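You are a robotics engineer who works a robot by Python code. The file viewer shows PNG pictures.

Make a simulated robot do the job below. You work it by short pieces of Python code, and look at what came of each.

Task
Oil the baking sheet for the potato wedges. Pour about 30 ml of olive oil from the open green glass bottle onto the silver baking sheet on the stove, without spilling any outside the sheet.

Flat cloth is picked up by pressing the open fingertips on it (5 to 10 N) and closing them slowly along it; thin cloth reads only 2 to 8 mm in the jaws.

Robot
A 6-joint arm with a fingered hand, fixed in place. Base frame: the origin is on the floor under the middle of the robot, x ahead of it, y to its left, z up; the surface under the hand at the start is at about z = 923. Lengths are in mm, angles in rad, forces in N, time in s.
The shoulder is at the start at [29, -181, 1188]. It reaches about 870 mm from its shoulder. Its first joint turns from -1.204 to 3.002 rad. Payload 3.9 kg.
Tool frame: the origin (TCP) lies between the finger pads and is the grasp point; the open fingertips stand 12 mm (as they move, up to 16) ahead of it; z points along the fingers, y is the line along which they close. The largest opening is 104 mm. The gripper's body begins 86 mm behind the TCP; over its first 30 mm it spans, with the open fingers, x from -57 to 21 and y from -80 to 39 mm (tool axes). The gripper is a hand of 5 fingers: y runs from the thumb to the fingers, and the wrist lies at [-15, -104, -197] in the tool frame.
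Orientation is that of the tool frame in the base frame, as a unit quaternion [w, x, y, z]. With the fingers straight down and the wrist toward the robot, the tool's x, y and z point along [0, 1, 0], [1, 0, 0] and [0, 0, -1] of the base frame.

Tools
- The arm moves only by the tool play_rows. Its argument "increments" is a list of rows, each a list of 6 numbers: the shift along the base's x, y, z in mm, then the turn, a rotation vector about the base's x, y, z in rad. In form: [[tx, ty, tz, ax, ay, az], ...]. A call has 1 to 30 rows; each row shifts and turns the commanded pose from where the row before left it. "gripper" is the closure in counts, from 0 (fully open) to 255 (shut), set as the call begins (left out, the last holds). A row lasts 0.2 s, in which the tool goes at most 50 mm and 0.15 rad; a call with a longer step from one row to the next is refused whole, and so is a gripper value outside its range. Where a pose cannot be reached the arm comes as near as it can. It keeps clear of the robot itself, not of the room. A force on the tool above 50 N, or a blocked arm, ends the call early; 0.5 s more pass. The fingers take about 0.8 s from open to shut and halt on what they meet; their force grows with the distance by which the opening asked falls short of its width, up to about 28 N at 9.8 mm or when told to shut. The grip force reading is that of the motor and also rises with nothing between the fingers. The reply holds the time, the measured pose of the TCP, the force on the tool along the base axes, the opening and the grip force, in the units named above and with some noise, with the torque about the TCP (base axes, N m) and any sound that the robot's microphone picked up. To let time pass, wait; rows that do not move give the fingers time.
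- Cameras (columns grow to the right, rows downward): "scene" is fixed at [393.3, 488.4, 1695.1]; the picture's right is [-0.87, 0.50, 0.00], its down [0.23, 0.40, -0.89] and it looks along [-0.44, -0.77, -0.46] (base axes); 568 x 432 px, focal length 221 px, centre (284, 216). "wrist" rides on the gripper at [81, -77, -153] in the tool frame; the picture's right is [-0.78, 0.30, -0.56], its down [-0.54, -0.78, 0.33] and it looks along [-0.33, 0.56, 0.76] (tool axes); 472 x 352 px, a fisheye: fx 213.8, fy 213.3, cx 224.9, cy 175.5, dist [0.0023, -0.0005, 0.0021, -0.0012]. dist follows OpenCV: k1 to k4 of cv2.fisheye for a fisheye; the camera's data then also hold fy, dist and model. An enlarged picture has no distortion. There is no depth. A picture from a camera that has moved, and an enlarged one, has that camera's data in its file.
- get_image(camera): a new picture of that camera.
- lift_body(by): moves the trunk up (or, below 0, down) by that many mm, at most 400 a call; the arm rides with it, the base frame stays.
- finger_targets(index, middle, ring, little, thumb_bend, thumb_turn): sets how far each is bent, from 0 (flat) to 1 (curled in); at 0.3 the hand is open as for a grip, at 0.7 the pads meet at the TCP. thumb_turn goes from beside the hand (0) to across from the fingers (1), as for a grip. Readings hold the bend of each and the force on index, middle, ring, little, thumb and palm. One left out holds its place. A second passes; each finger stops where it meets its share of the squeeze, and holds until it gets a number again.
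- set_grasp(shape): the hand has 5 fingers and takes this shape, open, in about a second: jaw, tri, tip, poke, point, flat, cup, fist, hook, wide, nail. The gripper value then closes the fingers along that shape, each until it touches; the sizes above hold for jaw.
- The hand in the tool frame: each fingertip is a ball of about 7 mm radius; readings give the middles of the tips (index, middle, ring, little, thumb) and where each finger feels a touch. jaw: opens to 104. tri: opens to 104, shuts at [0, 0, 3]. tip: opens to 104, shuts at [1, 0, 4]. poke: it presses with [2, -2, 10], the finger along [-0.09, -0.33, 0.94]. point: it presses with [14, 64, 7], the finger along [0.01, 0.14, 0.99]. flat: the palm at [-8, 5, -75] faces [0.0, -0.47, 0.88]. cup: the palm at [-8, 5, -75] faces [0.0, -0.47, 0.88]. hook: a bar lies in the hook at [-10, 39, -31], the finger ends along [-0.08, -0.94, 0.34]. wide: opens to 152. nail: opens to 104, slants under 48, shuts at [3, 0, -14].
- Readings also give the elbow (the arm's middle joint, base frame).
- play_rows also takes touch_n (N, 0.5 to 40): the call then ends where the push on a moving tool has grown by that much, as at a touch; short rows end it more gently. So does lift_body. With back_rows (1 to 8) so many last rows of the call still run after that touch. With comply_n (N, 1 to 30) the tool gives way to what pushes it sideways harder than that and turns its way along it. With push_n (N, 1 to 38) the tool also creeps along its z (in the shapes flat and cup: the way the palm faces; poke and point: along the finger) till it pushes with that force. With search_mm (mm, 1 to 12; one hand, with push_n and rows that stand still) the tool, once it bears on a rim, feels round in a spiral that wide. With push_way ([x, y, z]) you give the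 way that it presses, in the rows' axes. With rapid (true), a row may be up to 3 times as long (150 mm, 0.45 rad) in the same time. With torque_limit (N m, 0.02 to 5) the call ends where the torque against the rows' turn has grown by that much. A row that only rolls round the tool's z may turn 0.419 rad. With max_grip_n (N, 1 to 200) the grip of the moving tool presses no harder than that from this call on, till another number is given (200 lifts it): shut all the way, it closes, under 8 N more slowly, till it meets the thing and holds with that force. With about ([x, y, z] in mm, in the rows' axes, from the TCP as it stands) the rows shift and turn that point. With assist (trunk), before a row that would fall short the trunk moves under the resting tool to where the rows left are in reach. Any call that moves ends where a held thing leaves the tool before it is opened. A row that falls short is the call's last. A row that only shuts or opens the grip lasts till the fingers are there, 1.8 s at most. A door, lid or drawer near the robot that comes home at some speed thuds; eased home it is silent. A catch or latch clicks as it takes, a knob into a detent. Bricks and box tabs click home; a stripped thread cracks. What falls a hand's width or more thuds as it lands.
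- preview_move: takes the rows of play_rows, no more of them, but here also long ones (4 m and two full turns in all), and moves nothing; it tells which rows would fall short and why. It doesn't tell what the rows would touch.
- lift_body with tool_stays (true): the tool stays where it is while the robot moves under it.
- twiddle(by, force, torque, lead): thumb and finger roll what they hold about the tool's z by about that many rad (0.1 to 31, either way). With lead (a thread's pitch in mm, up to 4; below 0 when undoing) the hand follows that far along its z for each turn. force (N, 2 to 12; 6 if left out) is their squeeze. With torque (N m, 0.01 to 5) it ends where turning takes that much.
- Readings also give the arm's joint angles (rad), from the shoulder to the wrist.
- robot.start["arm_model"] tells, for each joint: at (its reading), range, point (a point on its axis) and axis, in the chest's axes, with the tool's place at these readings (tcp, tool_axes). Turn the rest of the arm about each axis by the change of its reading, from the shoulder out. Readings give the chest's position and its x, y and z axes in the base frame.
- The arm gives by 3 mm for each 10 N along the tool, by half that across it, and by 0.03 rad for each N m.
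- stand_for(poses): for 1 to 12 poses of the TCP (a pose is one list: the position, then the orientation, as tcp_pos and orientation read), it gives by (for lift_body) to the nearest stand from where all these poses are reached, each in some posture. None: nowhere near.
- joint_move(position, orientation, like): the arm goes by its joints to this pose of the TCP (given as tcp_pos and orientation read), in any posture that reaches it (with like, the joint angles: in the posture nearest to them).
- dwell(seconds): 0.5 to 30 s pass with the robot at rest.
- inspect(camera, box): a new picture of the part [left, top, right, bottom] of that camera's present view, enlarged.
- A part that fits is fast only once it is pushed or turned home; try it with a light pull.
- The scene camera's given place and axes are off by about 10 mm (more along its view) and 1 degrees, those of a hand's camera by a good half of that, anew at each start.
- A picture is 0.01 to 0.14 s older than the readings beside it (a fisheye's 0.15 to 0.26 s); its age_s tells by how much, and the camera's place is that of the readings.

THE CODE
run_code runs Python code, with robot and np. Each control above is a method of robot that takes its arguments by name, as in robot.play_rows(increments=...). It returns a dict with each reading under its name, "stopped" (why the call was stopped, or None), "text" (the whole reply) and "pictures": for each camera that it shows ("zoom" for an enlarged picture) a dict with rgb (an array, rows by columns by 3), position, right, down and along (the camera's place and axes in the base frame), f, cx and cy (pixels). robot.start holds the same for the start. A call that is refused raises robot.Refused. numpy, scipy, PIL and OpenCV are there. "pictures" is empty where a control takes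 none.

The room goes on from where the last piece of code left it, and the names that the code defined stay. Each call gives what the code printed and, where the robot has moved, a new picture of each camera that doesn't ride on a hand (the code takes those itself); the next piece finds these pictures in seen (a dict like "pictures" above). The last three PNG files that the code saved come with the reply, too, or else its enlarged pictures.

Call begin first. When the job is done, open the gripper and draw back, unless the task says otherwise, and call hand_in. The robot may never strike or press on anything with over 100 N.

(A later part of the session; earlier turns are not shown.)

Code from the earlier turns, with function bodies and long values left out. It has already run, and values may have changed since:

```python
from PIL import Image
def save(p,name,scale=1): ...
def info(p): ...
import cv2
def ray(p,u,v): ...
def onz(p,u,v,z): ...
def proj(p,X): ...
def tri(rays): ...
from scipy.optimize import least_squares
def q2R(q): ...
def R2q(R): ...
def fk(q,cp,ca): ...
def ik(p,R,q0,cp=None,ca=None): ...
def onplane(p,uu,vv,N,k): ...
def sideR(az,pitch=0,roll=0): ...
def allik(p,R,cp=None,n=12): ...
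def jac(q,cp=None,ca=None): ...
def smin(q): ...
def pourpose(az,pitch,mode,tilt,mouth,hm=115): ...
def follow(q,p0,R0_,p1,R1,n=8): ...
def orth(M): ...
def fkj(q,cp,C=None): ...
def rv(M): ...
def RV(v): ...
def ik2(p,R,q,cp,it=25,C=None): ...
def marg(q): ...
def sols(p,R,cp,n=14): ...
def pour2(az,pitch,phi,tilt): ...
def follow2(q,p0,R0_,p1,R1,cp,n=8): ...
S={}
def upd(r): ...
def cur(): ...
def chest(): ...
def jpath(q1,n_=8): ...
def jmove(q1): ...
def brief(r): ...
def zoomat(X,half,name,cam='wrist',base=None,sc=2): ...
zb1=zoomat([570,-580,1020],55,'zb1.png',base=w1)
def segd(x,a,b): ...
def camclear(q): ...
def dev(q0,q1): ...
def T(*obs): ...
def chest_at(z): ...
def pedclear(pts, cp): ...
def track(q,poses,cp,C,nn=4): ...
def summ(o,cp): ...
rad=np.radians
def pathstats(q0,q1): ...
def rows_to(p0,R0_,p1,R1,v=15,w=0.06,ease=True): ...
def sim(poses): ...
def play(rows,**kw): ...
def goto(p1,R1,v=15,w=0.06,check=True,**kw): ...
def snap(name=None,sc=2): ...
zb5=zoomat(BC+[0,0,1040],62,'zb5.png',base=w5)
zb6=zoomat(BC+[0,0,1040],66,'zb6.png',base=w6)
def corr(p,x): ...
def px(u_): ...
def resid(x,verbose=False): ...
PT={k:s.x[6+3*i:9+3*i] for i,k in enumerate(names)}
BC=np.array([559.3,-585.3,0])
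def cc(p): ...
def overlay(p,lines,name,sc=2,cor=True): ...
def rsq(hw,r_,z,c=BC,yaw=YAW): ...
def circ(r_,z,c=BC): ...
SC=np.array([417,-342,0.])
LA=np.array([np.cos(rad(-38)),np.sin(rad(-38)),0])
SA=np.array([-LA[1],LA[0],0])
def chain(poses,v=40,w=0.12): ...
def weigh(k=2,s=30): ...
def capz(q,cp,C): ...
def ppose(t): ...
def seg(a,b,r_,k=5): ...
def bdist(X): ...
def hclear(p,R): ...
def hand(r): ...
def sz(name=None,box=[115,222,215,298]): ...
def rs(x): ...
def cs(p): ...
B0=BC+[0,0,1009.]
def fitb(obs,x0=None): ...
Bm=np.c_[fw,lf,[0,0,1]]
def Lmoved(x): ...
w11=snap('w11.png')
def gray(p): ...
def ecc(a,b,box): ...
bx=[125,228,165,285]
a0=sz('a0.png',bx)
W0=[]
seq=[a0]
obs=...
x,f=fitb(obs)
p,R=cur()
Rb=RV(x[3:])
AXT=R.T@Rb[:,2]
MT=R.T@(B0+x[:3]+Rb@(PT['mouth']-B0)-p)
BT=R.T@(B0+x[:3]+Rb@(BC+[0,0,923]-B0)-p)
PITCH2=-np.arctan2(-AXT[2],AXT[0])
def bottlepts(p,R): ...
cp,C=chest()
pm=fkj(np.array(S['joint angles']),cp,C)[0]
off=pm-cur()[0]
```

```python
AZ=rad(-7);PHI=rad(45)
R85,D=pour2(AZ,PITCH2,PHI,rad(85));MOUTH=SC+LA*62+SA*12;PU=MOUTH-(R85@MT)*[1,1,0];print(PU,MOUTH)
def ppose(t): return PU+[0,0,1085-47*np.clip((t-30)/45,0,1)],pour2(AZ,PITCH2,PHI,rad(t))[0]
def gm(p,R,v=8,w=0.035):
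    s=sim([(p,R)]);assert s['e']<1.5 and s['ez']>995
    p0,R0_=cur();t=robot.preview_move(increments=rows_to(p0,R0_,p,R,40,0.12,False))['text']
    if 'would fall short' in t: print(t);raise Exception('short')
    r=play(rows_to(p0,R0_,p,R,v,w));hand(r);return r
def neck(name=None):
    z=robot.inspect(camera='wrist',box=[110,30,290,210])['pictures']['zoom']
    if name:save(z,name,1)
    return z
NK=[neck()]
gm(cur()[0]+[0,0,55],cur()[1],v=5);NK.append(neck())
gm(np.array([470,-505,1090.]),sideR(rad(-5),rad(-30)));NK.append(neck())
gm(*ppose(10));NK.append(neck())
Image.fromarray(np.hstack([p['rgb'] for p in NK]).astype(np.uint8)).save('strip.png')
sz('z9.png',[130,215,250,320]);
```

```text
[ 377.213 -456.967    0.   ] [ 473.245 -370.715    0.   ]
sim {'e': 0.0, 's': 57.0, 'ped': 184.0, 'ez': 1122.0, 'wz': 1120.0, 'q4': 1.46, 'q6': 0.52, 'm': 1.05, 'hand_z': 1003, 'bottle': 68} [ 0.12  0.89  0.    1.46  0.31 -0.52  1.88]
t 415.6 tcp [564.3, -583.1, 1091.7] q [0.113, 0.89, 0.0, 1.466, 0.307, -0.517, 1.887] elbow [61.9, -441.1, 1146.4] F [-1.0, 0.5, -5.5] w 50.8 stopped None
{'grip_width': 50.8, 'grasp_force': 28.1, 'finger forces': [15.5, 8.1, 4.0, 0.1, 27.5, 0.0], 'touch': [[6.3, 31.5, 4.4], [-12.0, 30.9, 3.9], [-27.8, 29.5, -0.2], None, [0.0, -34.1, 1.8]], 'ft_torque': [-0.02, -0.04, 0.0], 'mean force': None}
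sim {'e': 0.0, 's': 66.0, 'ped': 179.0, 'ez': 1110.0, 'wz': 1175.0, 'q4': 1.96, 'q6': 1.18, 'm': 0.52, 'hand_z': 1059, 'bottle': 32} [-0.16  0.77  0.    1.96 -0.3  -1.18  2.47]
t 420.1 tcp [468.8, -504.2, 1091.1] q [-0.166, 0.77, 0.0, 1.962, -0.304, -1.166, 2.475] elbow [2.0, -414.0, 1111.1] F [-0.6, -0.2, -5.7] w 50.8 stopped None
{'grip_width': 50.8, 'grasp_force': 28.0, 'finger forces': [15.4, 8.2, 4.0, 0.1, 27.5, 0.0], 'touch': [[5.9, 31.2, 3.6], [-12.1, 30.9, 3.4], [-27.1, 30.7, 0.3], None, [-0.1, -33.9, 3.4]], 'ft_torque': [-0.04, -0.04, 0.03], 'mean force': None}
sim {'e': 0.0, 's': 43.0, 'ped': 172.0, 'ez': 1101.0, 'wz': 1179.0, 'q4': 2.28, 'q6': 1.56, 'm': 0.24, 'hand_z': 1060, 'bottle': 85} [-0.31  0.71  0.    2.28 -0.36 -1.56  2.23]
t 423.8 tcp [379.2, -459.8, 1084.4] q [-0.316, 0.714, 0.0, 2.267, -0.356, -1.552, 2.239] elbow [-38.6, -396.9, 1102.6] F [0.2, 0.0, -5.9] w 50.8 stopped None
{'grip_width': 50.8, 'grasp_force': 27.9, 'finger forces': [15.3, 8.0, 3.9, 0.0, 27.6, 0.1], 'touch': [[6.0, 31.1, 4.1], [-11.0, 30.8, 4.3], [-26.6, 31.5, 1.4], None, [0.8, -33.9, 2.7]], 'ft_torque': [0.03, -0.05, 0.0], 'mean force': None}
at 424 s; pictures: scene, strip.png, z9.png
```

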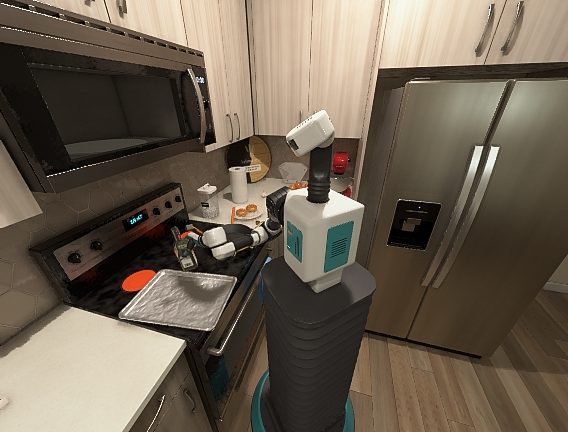

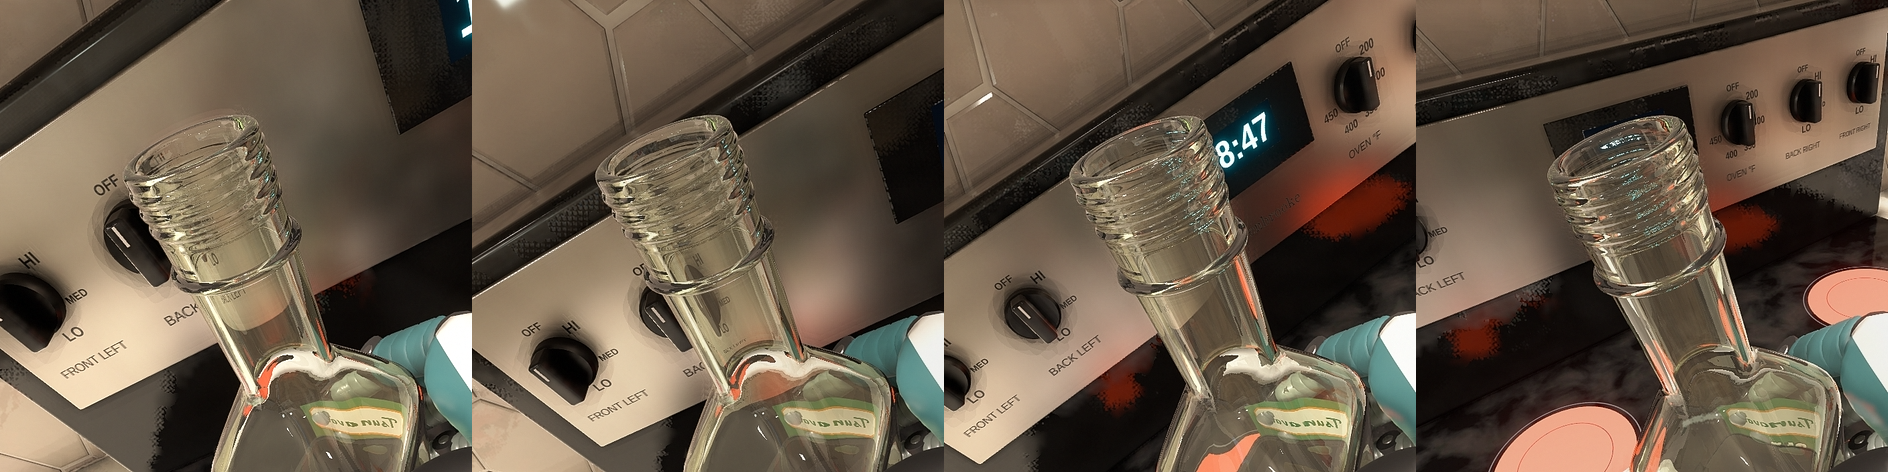

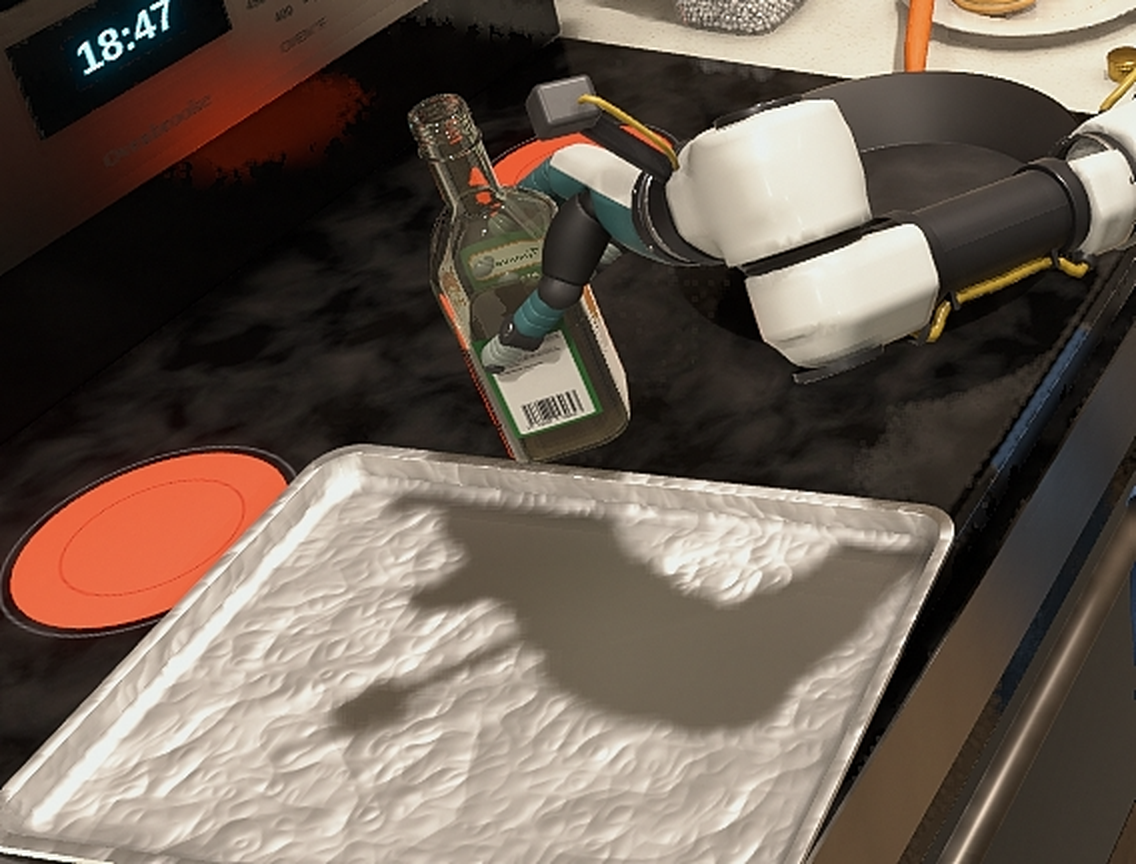

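```python
cp,C=chest();q0=np.array(S['joint angles']);off=fkj(q0,cp,C)[0]-cur()[0]
def shc(X):return (np.array([(X-SC)@LA,(X-SC)@SA])).round(0)
for az in [-7,10,25,40,55]:
  for phi in [45,52]:
    for l,s_ in [(20,50),(60,50),(0,30),(-20,20),(50,25)]:
        R85_,d=pour2(rad(az),PITCH2,rad(phi),rad(85));m=SC+LA*l+SA*s_;pu=m-(R85_@MT)*[1,1,0]
        poses=[cur(),ppose(30),ppose(55)]+[(pu+[0,0,1085-47*np.clip((t-30)/45,0,1)],pour2(rad(az),PITCH2,rad(phi),rad(t))[0]) for t in (58,75,85,95)]
        o=track(q0,[(a+off,b) for a,b in poses],cp,C,3);s=summ(o[6:],cp)
        base=poses[-2][0]+poses[-2][1]@BT
        if s['e']<1 and s['ped']>55 and s['s']>35 and abs(shc(base)[1])<175:print(az,phi,(l,s_),'base',shc(base),{k:float(v) for k,v in s.items()},'cap',[round(capz(o[i][0],cp,C)) for i in (-7,-4,-1)],o[-4][0].round(2))
```

```text
-7 52 (60, 50) base [  32. -173.] {'e': 0.0, 's': 97.0, 'ped': 59.0, 'ez': 1022.0, 'wz': 1050.0, 'q4': 2.1, 'q6': 1.6, 'm': 0.4} cap [974, 958, 937] [ 0.02  0.11  0.    1.59 -1.49 -1.3   1.22]
10 45 (20, 50) base [  31. -174.] {'e': 0.0, 's': 97.0, 'ped': 61.0, 'ez': 1020.0, 'wz': 1073.0, 'q4': 2.1, 'q6': 1.6, 'm': 0.4} cap [995, 978, 962] [-0.11  0.12  0.    1.81 -1.32 -1.16  1.03]
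10 45 (60, 50) base [  71. -174.] {'e': 0.0, 's': 97.0, 'ped': 75.0, 'ez': 1024.0, 'wz': 1073.0, 'q4': 2.1, 'q6': 1.6, 'm': 0.4} cap [995, 979, 962] [-0.02  0.19  0.    1.71 -1.26 -1.16  1.04]
10 52 (20, 50) base [  58. -171.] {'e': 0.0, 's': 97.0, 'ped': 82.0, 'ez': 1026.0, 'wz': 1050.0, 'q4': 2.1, 'q6': 1.6, 'm': 0.4} cap [974, 958, 936] [-0.16  0.21  0.    1.77 -1.39 -1.04  1.25]
10 52 (60, 50) base [  98. -171.] {'e': 0.0, 's': 97.0, 'ped': 87.0, 'ez': 1028.0, 'wz': 1050.0, 'q4': 2.1, 'q6': 1.6, 'm': 0.4} cap [974, 958, 936] [-0.06  0.27  0.    1.66 -1.34 -1.03  1.26]
25 45 (20, 50) base [  89. -164.] {'e': 0.0, 's': 95.0, 'ped': 87.0, 'ez': 1028.0, 'wz': 1073.0, 'q4': 2.1, 'q6': 1.6, 'm': 0.4} cap [995, 979, 963] [-0.17  0.29  0.    1.84 -1.14 -0.94  1.04]
25 45 (60, 50) base [ 129. -164.] {'e': 0.0, 's': 93.0, 'ped': 87.0, 'ez': 1028.0, 'wz': 1073.0, 'q4': 2.1, 'q6': 1.6, 'm': 0.4} cap [995, 979, 963] [-0.08  0.34  0.    1.73 -1.09 -0.92  1.06]
25 52 (20, 50) base [ 114. -154.] {'e': 0.0, 's': 85.0, 'ped': 87.0, 'ez': 1028.0, 'wz': 1050.0, 'q4': 2.1, 'q6': 1.6, 'm': 0.4} cap [975, 957, 935] [-0.21  0.39  0.    1.76 -1.28 -0.82  1.34]
25 52 (60, 50) base [ 154. -154.] {'e': 0.0, 's': 81.0, 'ped': 87.0, 'ez': 1028.0, 'wz': 1050.0, 'q4': 2.1, 'q6': 1.6, 'm': 0.4} cap [975, 956, 935] [-0.11  0.43  0.    1.65 -1.25 -0.78  1.36]
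25 52 (0, 30) base [  94. -174.] {'e': 0.0, 's': 78.0, 'ped': 87.0, 'ez': 1028.0, 'wz': 1050.0, 'q4': 2.1, 'q6': 1.6, 'm': 0.4} cap [976, 956, 935] [-0.31  0.44  0.    1.83 -1.27 -0.86  1.39]
40 45 (20, 50) base [ 142. -139.] {'e': 0.0, 's': 69.0, 'ped': 87.0, 'ez': 1028.0, 'wz': 1073.0, 'q4': 2.1, 'q6': 1.6, 'm': 0.4} cap [995, 980, 961] [-0.21  0.47  0.    1.82 -1.01 -0.71  1.12]
40 45 (60, 50) base [ 182. -139.] {'e': 0.0, 's': 65.0, 'ped': 87.0, 'ez': 1028.0, 'wz': 1073.0, 'q4': 2.1, 'q6': 1.6, 'm': 0.4} cap [995, 980, 960] [-0.11  0.5   0.    1.69 -0.97 -0.65  1.12]
40 45 (0, 30) base [ 122. -159.] {'e': 0.0, 's': 47.0, 'ped': 87.0, 'ez': 1028.0, 'wz': 1073.0, 'q4': 2.1, 'q6': 1.6, 'm': 0.4} cap [996, 981, 960] [-0.32  0.55  0.    1.88 -1.02 -0.75  1.21]
40 45 (50, 25) base [ 172. -164.] {'e': 0.0, 's': 60.0, 'ped': 87.0, 'ez': 1028.0, 'wz': 1073.0, 'q4': 2.1, 'q6': 1.6, 'm': 0.4} cap [996, 981, 959] [-0.21  0.6   0.    1.74 -0.97 -0.69  1.23]
40 52 (20, 50) base [ 164. -122.] {'e': 0.0, 's': 56.0, 'ped': 87.0, 'ez': 1028.0, 'wz': 1050.0, 'q4': 2.1, 'q6': 1.6, 'm': 0.4} cap [975, 954, 937] [-0.23  0.57  0.    1.7  -1.29 -0.57  1.56]
40 52 (60, 50) base [ 204. -122.] {'e': 0.0, 's': 50.0, 'ped': 87.0, 'ez': 1028.0, 'wz': 1050.0, 'q4': 2.1, 'q6': 1.6, 'm': 0.4} cap [975, 954, 939] [-0.12  0.59  0.    1.56 -1.3  -0.51  1.6 ]
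40 52 (0, 30) base [ 144. -142.] {'e': 0.0, 's': 50.0, 'ped': 87.0, 'ez': 1028.0, 'wz': 1050.0, 'q4': 2.1, 'q6': 1.6, 'm': 0.4} cap [973, 954, 938] [-0.34  0.64  0.    1.76 -1.29 -0.64  1.63]
40 52 (-20, 20) base [ 124. -152.] {'e': 0.0, 's': 40.0, 'ped': 87.0, 'ez': 1028.0, 'wz': 1050.0, 'q4': 2.1, 'q6': 1.6, 'm': 0.4} cap [972, 954, 939] [-0.42  0.68  0.    1.82 -1.29 -0.69  1.67]
40 52 (50, 25) base [ 194. -147.] {'e': 0.0, 's': 53.0, 'ped': 87.0, 'ez': 1028.0, 'wz': 1050.0, 'q4': 2.1, 'q6': 1.6, 'm': 0.4} cap [972, 955, 941] [-0.21  0.68  0.    1.61 -1.3  -0.55  1.7 ]
55 45 (20, 50) base [ 186. -101.] {'e': 0.0, 's': 37.0, 'ped': 87.0, 'ez': 1028.0, 'wz': 1073.0, 'q4': 2.1, 'q6': 1.6, 'm': 0.4} cap [995, 980, 959] [-0.21  0.63  0.    1.72 -1.   -0.42  1.29]
at 424 s; pictures: none, as the robot has not moved
```

```python
def cap_ml(th,rb=29.,rn=10.5):
    z=np.linspace(5,225,881);r_=np.interp(z,[5,134,169,225],[rb,rb,rn,rn]);t=rad(th)
    h=225*np.cos(t)-rn*np.sin(t); x=np.clip((h-z*np.cos(t))/np.sin(t)/r_,-1,1)
    return float(np.sum(r_**2*(np.arcsin(x)+x*np.sqrt(1-x*x)+np.pi/2))*(z[1]-z[0])/1000)
print([(t,round(cap_ml(t))) for t in (55,60,65,70,74,76,78,80,82,84,86,88,90)])
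pre30,pre55=ppose(30),ppose(52)
AZ=rad(44)
R85,D=pour2(AZ,PITCH2,PHI,rad(85));MOUTH=SC+LA*5+SA*48;PU=MOUTH-(R85@MT)*[1,1,0];print(PU,MOUTH,shc(PU+R85@BT))
poses=[cur(),pre30,pre55,ppose(58),ppose(75),ppose(85),ppose(92)]
o=track(q0,[(a+off,b) for a,b in poses],cp,C,4);print({k:float(v) for k,v in summ(o[8:],cp).items()},[round(capz(x[0],cp,C)) for x in o[3::4]],[x[0].round(2).tolist() for x in o[11::4]])
print(robot.preview_move(increments=chain(poses[1:],100,0.25))['text'].split('\n')[0])
NK=[NK[-1]]
gm(*pre30,w=0.025);NK.append(neck())
gm(*pre55,w=0.025);NK.append(neck())
Image.fromarray(np.hstack([p['rgb'] for p in NK]).astype(np.uint8)).save('strip.png')
sz('z9.png',[130,215,250,320]);
```

```text
[(55, 401), (60, 400), (65, 399), (70, 393), (74, 377), (76, 364), (78, 345), (80, 316), (82, 278), (84, 235), (86, 190), (88, 146), (90, 103)]
[ 457.087 -436.165    0.   ] [ 450.492 -307.254    0.   ] [ 140. -132.]
{'e': 0.0, 's': 58.0, 'ped': 90.0, 'ez': 1029.0, 'wz': 1079.0, 'q4': 2.12, 'q6': 1.62, 'm': 0.39} [1089, 1093, 1052, 1038, 995, 981, 967] [[-0.02, 0.25, 0.0, 1.97, -0.94, -1.55, 1.33], [-0.3, 0.73, 0.0, 2.02, -0.44, -0.8, 1.28], [-0.27, 0.55, 0.0, 1.9, -0.79, -0.69, 1.15], [-0.26, 0.52, 0.0, 1.84, -1.0, -0.66, 1.16], [-0.26, 0.5, 0.0, 1.8, -1.16, -0.64, 1.19]]
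every row is in reach
sim {'e': 0.0, 's': 42.0, 'ped': 123.0, 'ez': 1047.0, 'wz': 1201.0, 'q4': 2.27, 'q6': 1.63, 'm': 0.24, 'hand_z': 1053, 'bottle': 186} [-0.1   0.43  0.    2.17 -0.63 -1.63  1.66]
t 428.2 tcp [378.5, -454.7, 1082.1] q [-0.098, 0.414, 0.0, 2.161, -0.646, -1.627, 1.655] elbow [7.9, -313.7, 1046.4] F [0.7, 1.2, -5.3] w 50.2 stopped None
{'grip_width': 50.2, 'grasp_force': 27.9, 'finger forces': [14.5, 7.3, 3.6, 0.0, 28.2, 0.0], 'touch': [[5.6, 31.6, 2.8], [-11.9, 30.4, 4.0], [-27.9, 29.5, 0.8], None, [0.8, -33.5, 3.8]], 'ft_torque': [0.05, -0.1, 0.02], 'mean force': None}
sim {'e': 0.0, 's': 81.0, 'ped': 91.0, 'ez': 1030.0, 'wz': 1166.0, 'q4': 2.16, 'q6': 1.63, 'm': 0.35, 'hand_z': 1017, 'bottle': 182} [-0.03  0.26  0.    1.98 -0.93 -1.55  1.33]
t 432.1 tcp [376.5, -456.4, 1061.7] q [-0.023, 0.26, 0.0, 1.974, -0.941, -1.552, 1.326] elbow [33.6, -264.9, 1031.4] F [0.0, 0.7, -5.2] w 50.0 stopped None
{'grip_width': 50.0, 'grasp_force': 28.7, 'finger forces': [13.7, 7.3, 3.6, 0.0, 28.6, 0.0], 'touch': [[6.6, 30.2, 3.5], [-11.5, 29.4, 4.1], [-27.6, 29.6, 1.1], None, [-0.1, -35.2, 2.6]], 'ft_torque': [0.05, -0.19, 0.04], 'mean force': None}
at 432 s; pictures: scene, strip.png, z9.png
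```

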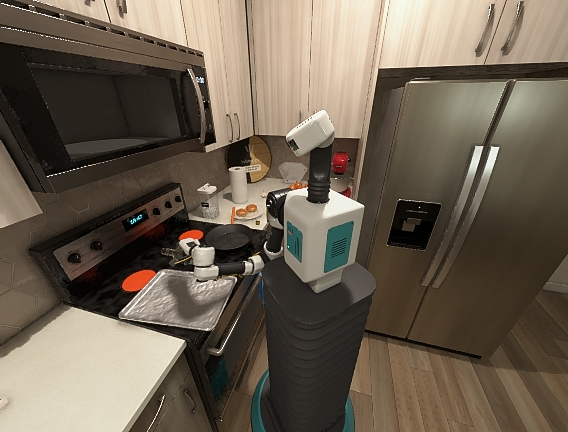

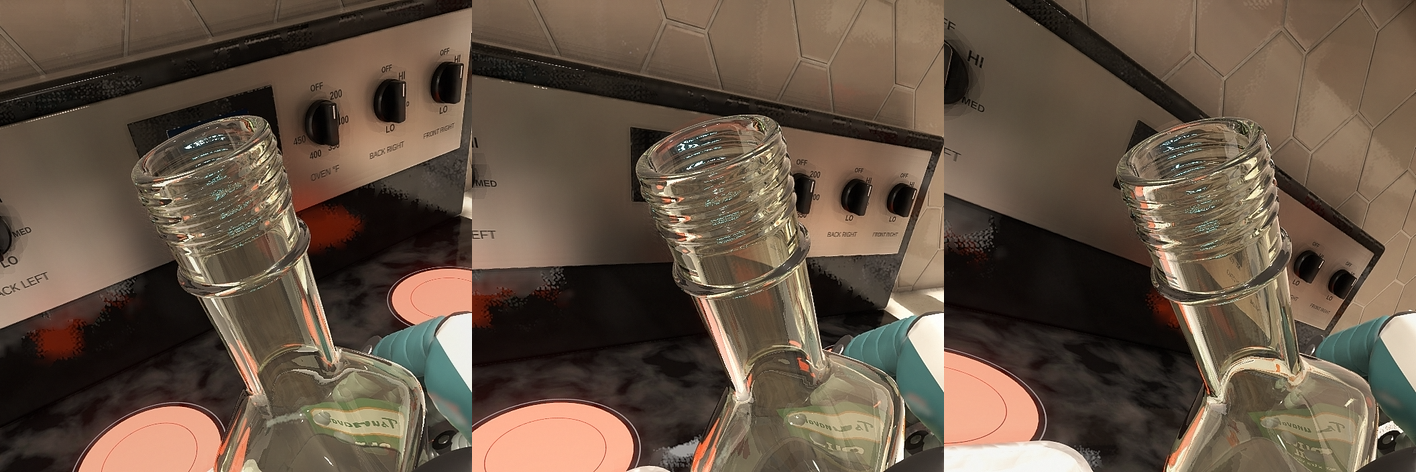

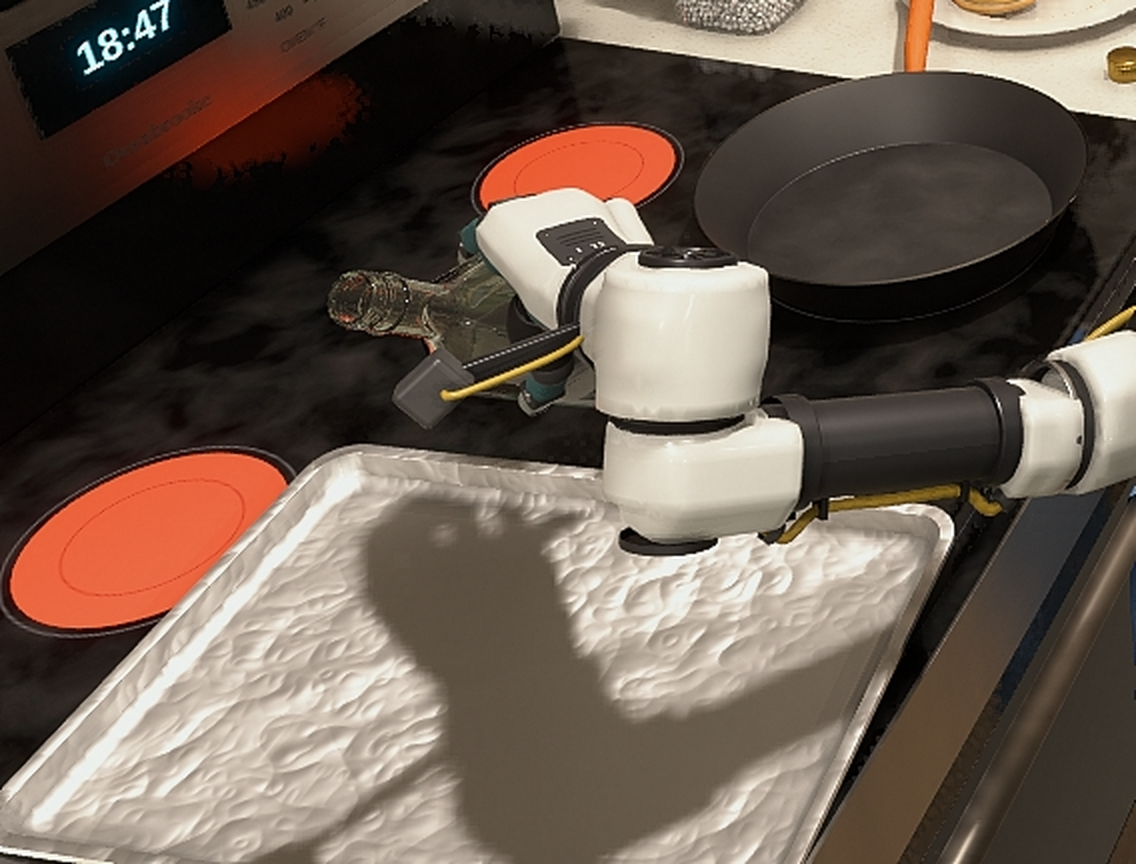

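```python
NK=[NK[-1]];TQ=[]
for i in range(3):
    r=upd(robot.dwell(seconds=10));hand(r);NK.append(neck());TQ.append(r['ft_torque'])
    print(ecc(NK[0],NK[-1],(170,115,345,300)))
Image.fromarray(np.hstack([p['rgb'] for p in NK]).astype(np.uint8)).save('strip.png')
w13=snap('w13.png')
```

```text
{'grip_width': 50.4, 'grasp_force': 28.3, 'finger forces': [14.1, 6.7, 3.3, 0.1, 28.0, 0.0], 'touch': [[5.8, 29.9, 3.0], [-10.9, 30.1, 3.9], [-26.9, 29.2, 0.5], None, [0.9, -35.1, 3.3]], 'ft_torque': [0.02, -0.12, -0.01], 'mean force': [0.04, 0.03, -5.46]}
(array([-0.07, -2.17]), 0.1, 0.959)
{'grip_width': 50.3, 'grasp_force': 28.1, 'finger forces': [14.0, 7.1, 3.9, 0.0, 28.6, 0.1], 'touch': [[6.2, 29.9, 3.5], [-11.1, 29.6, 4.1], [-27.6, 29.0, 0.3], None, [0.2, -34.5, 3.1]], 'ft_torque': [0.0, -0.11, 0.01], 'mean force': [0.07, -0.08, -5.37]}
(array([ 8.81, -3.95]), 1.66, 0.941)
{'grip_width': 50.4, 'grasp_force': 27.8, 'finger forces': [12.0, 7.4, 4.4, 0.0, 28.5, 0.0], 'touch': [[5.0, 31.1, 2.6], [-11.3, 30.7, 4.0], [-27.0, 29.1, 1.1], None, [0.1, -33.8, 2.8]], 'ft_torque': [0.01, -0.1, 0.01], 'mean force': [0.06, 0.02, -5.42]}
(array([14.11, -3.31]), 2.4, 0.919)
at 462 s; pictures: scene, strip.png, w13.png
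```

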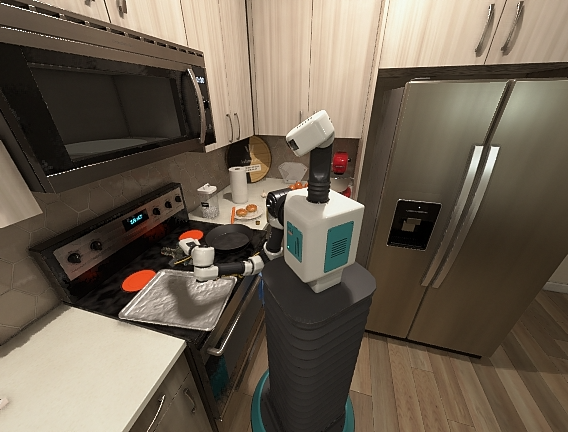

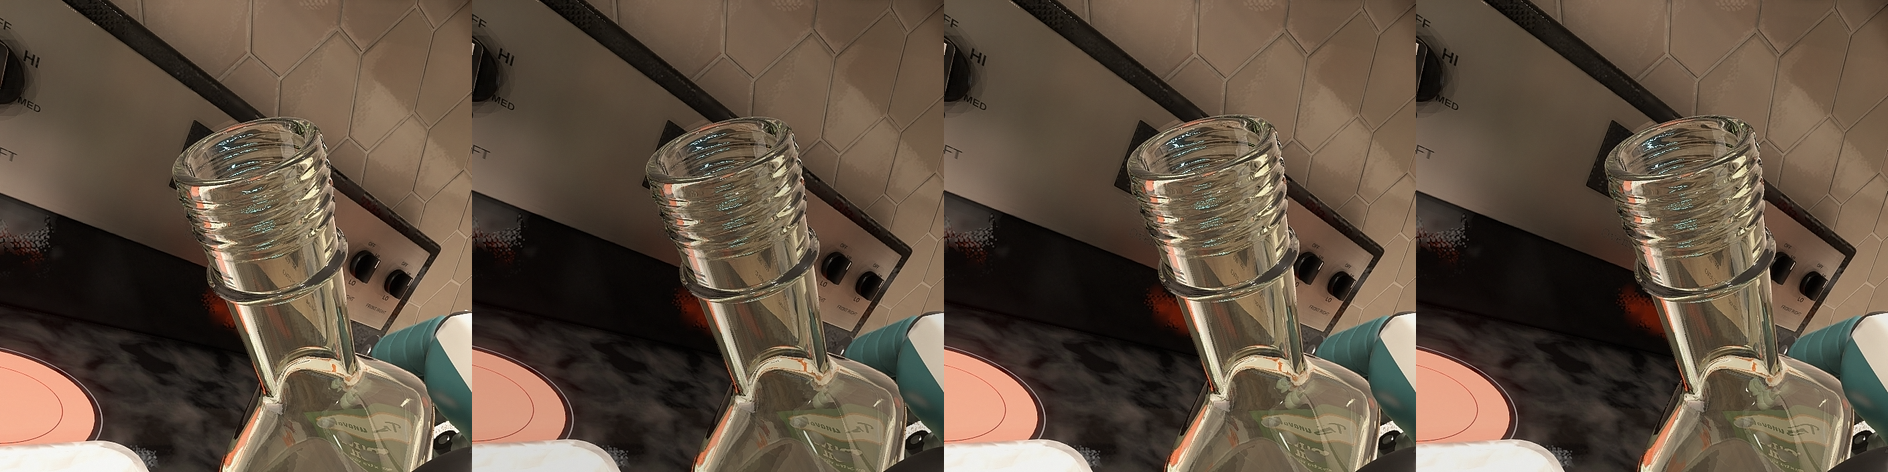

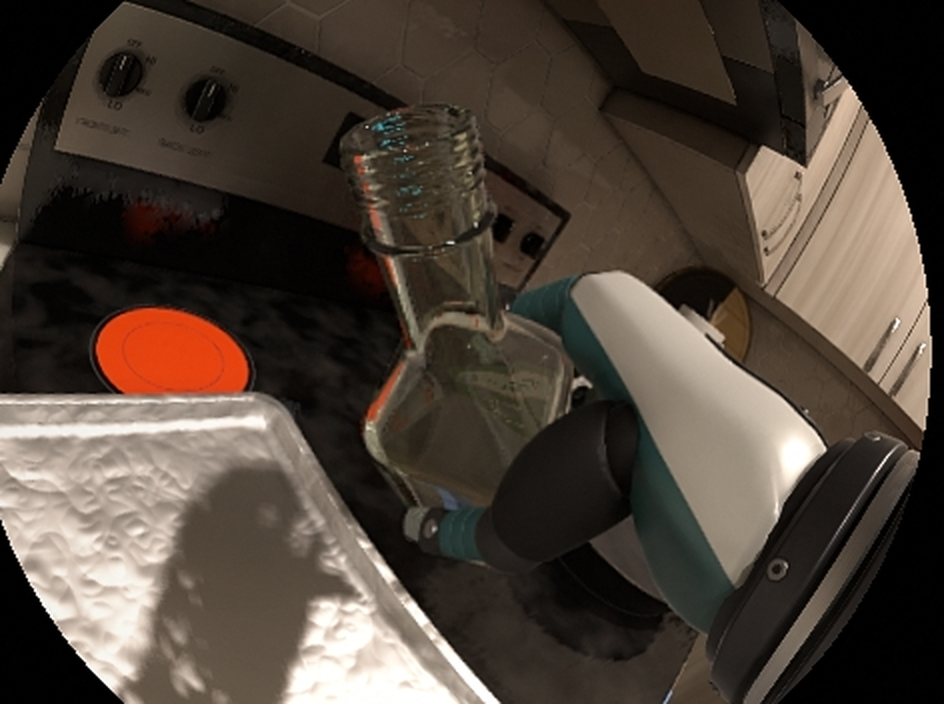

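```python
AZ0=rad(-7)
gm(np.array([385,-460,1085.]),pour2(AZ0,PITCH2,PHI,rad(25))[0],w=0.035)
gm(np.array([440,-490,1090.]),sideR(rad(-6),rad(-35)),w=0.035)
NK=[neck()]
gm(np.array([540,-565,1085.]),sideR(rad(12),rad(-38)));NK.append(neck())
a1=sz('a1.png',[118,218,178,284]);w14=snap('w14.png');print(S['fingertips'])
```

```text
sim {'e': 0.0, 's': 71.0, 'ped': 91.0, 'ez': 1030.0, 'wz': 1167.0, 'q4': 2.18, 'q6': 1.63, 'm': 0.34, 'hand_z': 1016, 'bottle': 179} [-0.12  0.5   0.    2.18 -0.54 -1.63  1.78]
t 465.7 tcp [384.7, -462.0, 1086.8] q [-0.122, 0.497, 0.0, 2.178, -0.548, -1.621, 1.782] elbow [4.7, -338.3, 1058.2] F [-0.4, -0.8, -5.3] w 50.4 stopped None
{'grip_width': 50.4, 'grasp_force': 28.2, 'finger forces': [11.6, 7.7, 4.7, 0.0, 27.5, 0.0], 'touch': [[5.0, 30.8, 2.6], [-11.9, 31.1, 4.5], [-26.7, 29.9, 0.9], None, [-0.6, -34.7, 3.3]], 'ft_torque': [0.02, -0.09, 0.02], 'mean force': None}
sim {'e': 0.0, 's': 50.0, 'ped': 135.0, 'ez': 1057.0, 'wz': 1194.0, 'q4': 2.18, 'q6': 1.63, 'm': 0.34, 'hand_z': 1059, 'bottle': 118} [-0.24  0.82  0.    2.09 -0.24 -1.33  2.46]
t 469.2 tcp [440.7, -489.0, 1088.5] q [-0.232, 0.812, 0.0, 2.086, -0.248, -1.319, 2.457] elbow [-15.2, -420.5, 1121.2] F [0.6, 0.1, -5.0] w 50.5 stopped None
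{'grip_width': 50.5, 'grasp_force': 28.1, 'finger forces': [11.9, 7.7, 4.3, 0.0, 25.7, 0.0], 'touch': [[4.5, 30.8, 1.8], [-11.3, 31.4, 4.3], [-28.4, 30.0, 0.6], None, [-0.1, -34.2, 2.8]], 'ft_torque': [-0.02, -0.05, -0.02], 'mean force': None}
sim {'e': 0.0, 's': 51.0, 'ped': 187.0, 'ez': 1122.0, 'wz': 1193.0, 'q4': 2.09, 'q6': 1.32, 'm': 0.43, 'hand_z': 1059, 'bottle': 34} [ 0.08  0.88  0.    1.63  0.18 -0.85  1.97]
t 473.9 tcp [539.5, -565.7, 1087.1] q [0.07, 0.892, 0.0, 1.637, 0.176, -0.852, 1.979] elbow [57.3, -441.7, 1145.6] F [0.3, -0.5, -4.6] w 50.2 stopped None
{'grip_width': 50.2, 'grasp_force': 28.4, 'finger forces': [13.3, 8.0, 5.0, 0.0, 27.7, 0.1], 'touch': [[4.9, 31.5, 2.1], [-11.9, 31.2, 3.8], [-26.8, 30.6, 0.8], None, [-0.2, -34.2, 3.2]], 'ft_torque': [0.01, -0.02, 0.0], 'mean force': None}
[[6.6, 33.7, 4.2], [-11.9, 34.9, 4.6], [-26.8, 34.3, -0.9], [-42.6, 32.4, -12.4], [-0.4, -38.0, 3.4]]
at 474 s; pictures: scene, a1.png, w14.png
```

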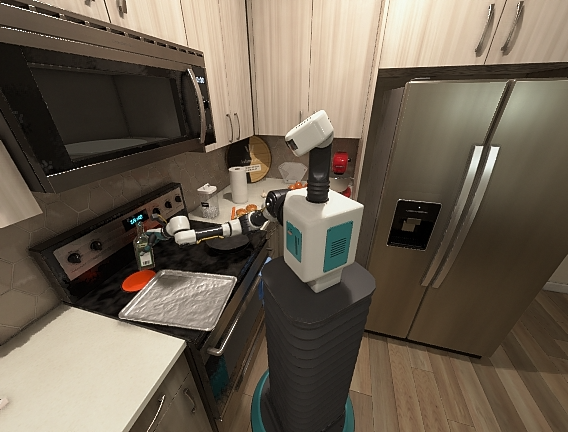

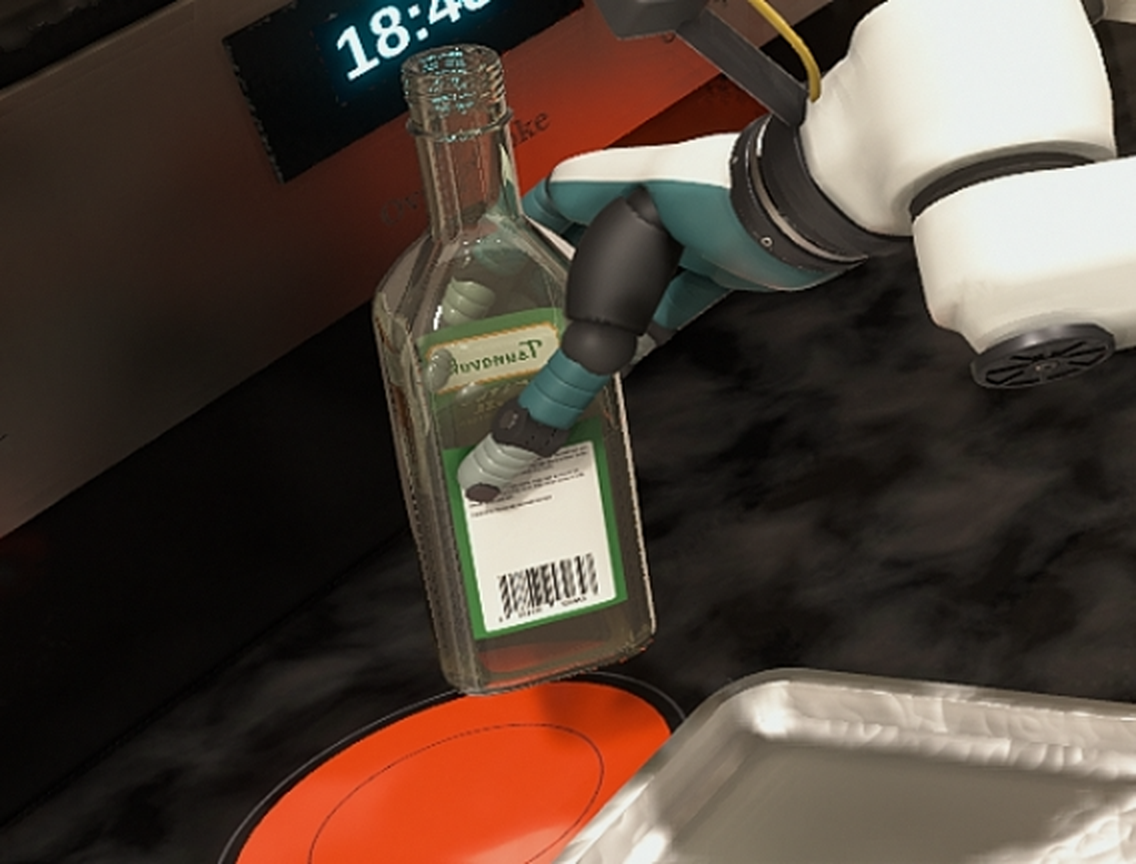

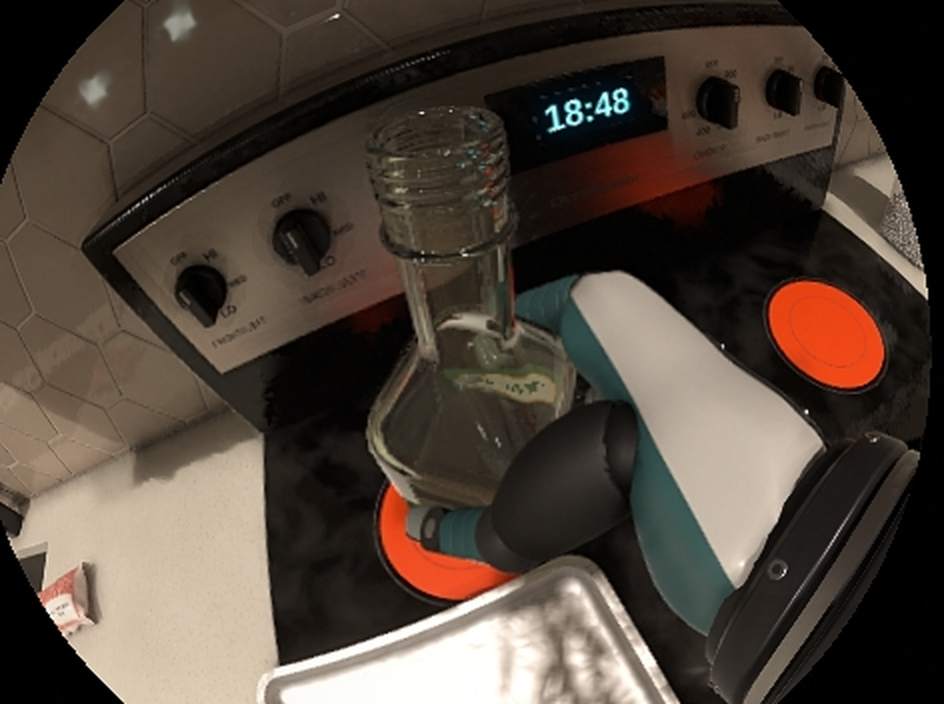

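```python
obs=[(cs(a1),451,66,'mouth'),(cs(a1),458,123,'ring'),(cs(a1),444,451,'TL'),(cs(a1),598,418,'TR'),(cs(a1),474,640,'BL'),(cs(a1),627,598,'BR'),(cc(w14),434,133,'mouth'),(cc(w14),448,230,'ring')]
def fitb(obs):
    def f(x):
        o=[]
        for p,u_,v_,k in obs:
            X=B0+x[:3]+RV(x[3:])@(PT[k]-B0);oo,d=ray(p,px(u_),px(v_));o.append(np.cross(X-oo,d)/0.7)
        return np.concatenate(o)
    s=least_squares(f,np.zeros(6));return s.x,s.fun
x,f=fitb(obs);print('shift fw,lf,up',Bm.T@x[:3],'rot deg about fw,lf,up',np.degrees(Bm.T@x[3:]),f.round(1))
overlay(cs(a1),Lmoved(x),'o1.png',cor=False);overlay(w14,Lmoved(x),'o2.png')
def inhand(x):
    p,R=cur();Rb=RV(x[3:]);return R.T@Rb,R.T@(B0+x[:3]-p)
RB,PB=inhand(x)
AXT=RB[:,2];MT=PB+RB@(PT['mouth']-B0);BT=PB+RB@(BC+[0,0,923]-B0);print(AXT,np.degrees(np.arctan2(-AXT[2],AXT[0])),MT,BT)
Rset=RB.T;Pset=B0-Rset@PB;print(Pset,Rset,np.degrees(rv(Rset@cur()[1].T)))
sim([(Pset+[0,0,25],Rset),(Pset,Rset)])
```

```text
shift fw,lf,up [-25.18   21.46   63.311] rot deg about fw,lf,up [  0.996  -7.818 -11.736] [ 1.9  0.4 -0.3  0.1 -0.3  0.6  0.3  0.2 -0.3  0.8 -0.2  0.4 -0.2  0.1 -0.2 -0.3 -0.  -0.  -2.2 -1.2 -1.1  0.1 -0.2  0.3]
[ 0.697  0.016 -0.717] 45.77670625869821 [  78.169    7.221 -100.465] [-79.117   3.523  61.112]
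[ 570.115 -574.936 1021.906] [[ 0.651  0.403  0.643]
 [ 0.299 -0.915  0.27 ]
 [ 0.697  0.016 -0.717]] [-3.438  7.092 11.736]
sim {'e': 0.0, 's': 82.0, 'ped': 184.0, 'ez': 1126.0, 'wz': 1155.0, 'q4': 1.64, 'q6': 0.86, 'm': 0.88, 'hand_z': 1002, 'bottle': 43} [ 0.28  0.75  0.    1.34  0.41 -0.74  1.39]
at 474 s; pictures: o1.png, o2.png
```

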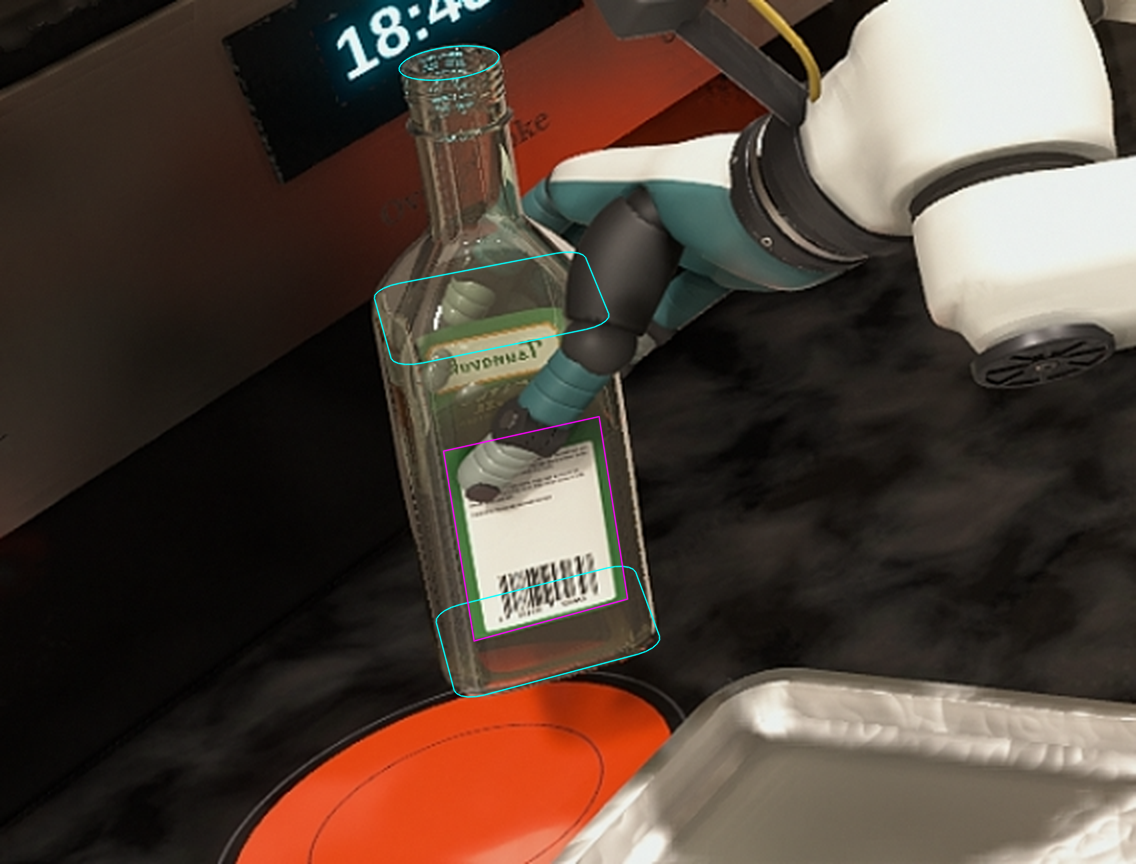

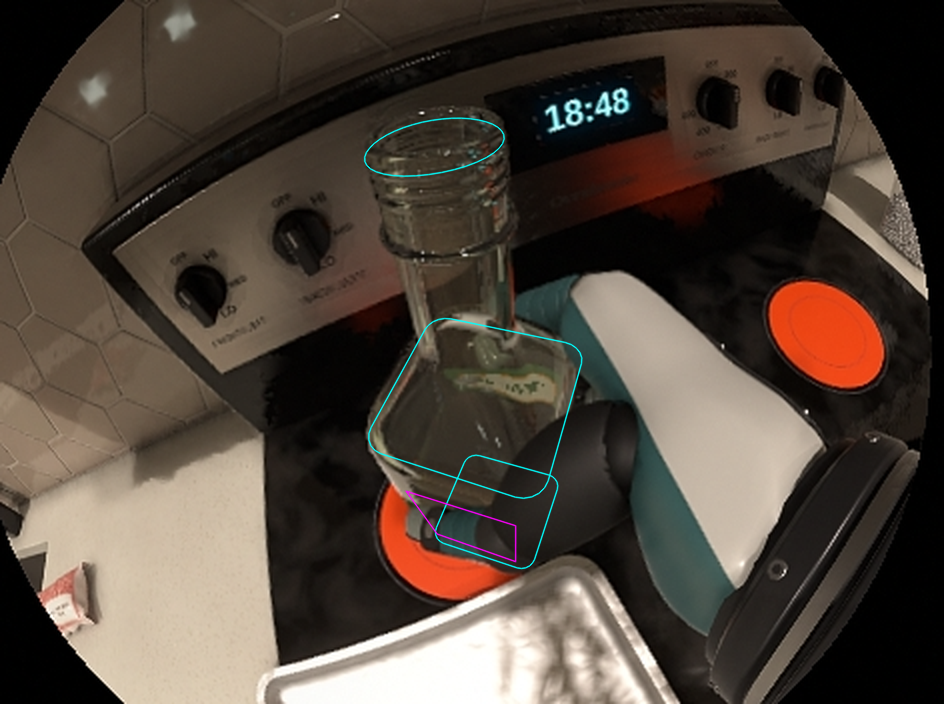

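```python
gm(Pset+[0,0,45],Rset,v=6,w=0.03);gm(Pset+[0,0,12],Rset,v=5)
a2=sz(None,[118,222,178,288]);w15=snap()
xx=np.r_[cur()[0]+cur()[1]@PB-B0,rv(cur()[1]@RB)];print(xx[:3],np.degrees(xx[3:]))
overlay(cs(a2),Lmoved(xx),'o1.png',cor=False);overlay(w15,Lmoved(xx),'o2.png')
```

```text
sim {'e': 0.0, 's': 82.0, 'ped': 193.0, 'ez': 1141.0, 'wz': 1200.0, 'q4': 1.64, 'q6': 0.86, 'm': 0.88, 'hand_z': 1047, 'bottle': 43} [ 0.29  0.82  0.    1.43  0.45 -0.84  1.42]
t 476.4 tcp [571.8, -574.8, 1066.9] q [0.297, 0.813, 0.0, 1.431, 0.44, -0.855, 1.417] elbow [103.0, -419.9, 1141.0] F [0.5, -0.7, -5.5] w 50.1 stopped None
{'grip_width': 50.1, 'grasp_force': 27.7, 'finger forces': [13.1, 8.0, 4.9, 0.1, 27.6, 0.0], 'touch': [[4.8, 31.4, 1.0], [-12.3, 31.2, 4.6], [-26.4, 29.6, 1.6], None, [-0.4, -34.1, 2.5]], 'ft_torque': [0.0, -0.07, -0.04], 'mean force': None}
sim {'e': 0.0, 's': 89.0, 'ped': 186.0, 'ez': 1130.0, 'wz': 1167.0, 'q4': 1.43, 'q6': 0.85, 'm': 1.08, 'hand_z': 1014, 'bottle': 47} [ 0.27  0.77  0.    1.37  0.41 -0.77  1.4 ]
t 479.2 tcp [568.7, -574.4, 1032.7] q [0.267, 0.778, 0.0, 1.374, 0.421, -0.763, 1.4] elbow [103.1, -413.6, 1130.0] F [-0.3, 0.5, -5.2] w 49.9 stopped None
{'grip_width': 49.9, 'grasp_force': 27.9, 'finger forces': [12.0, 8.3, 4.5, 0.0, 27.1, 0.1], 'touch': [[5.6, 30.9, 1.3], [-11.4, 31.0, 4.4], [-27.4, 30.4, 0.1], None, [-0.2, -34.4, 2.8]], 'ft_torque': [-0.03, -0.07, -0.02], 'mean force': None}
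[-1.328  0.469 10.776] [ 0.063 -0.038  0.435]
at 479 s; pictures: scene, o1.png, o2.png
```

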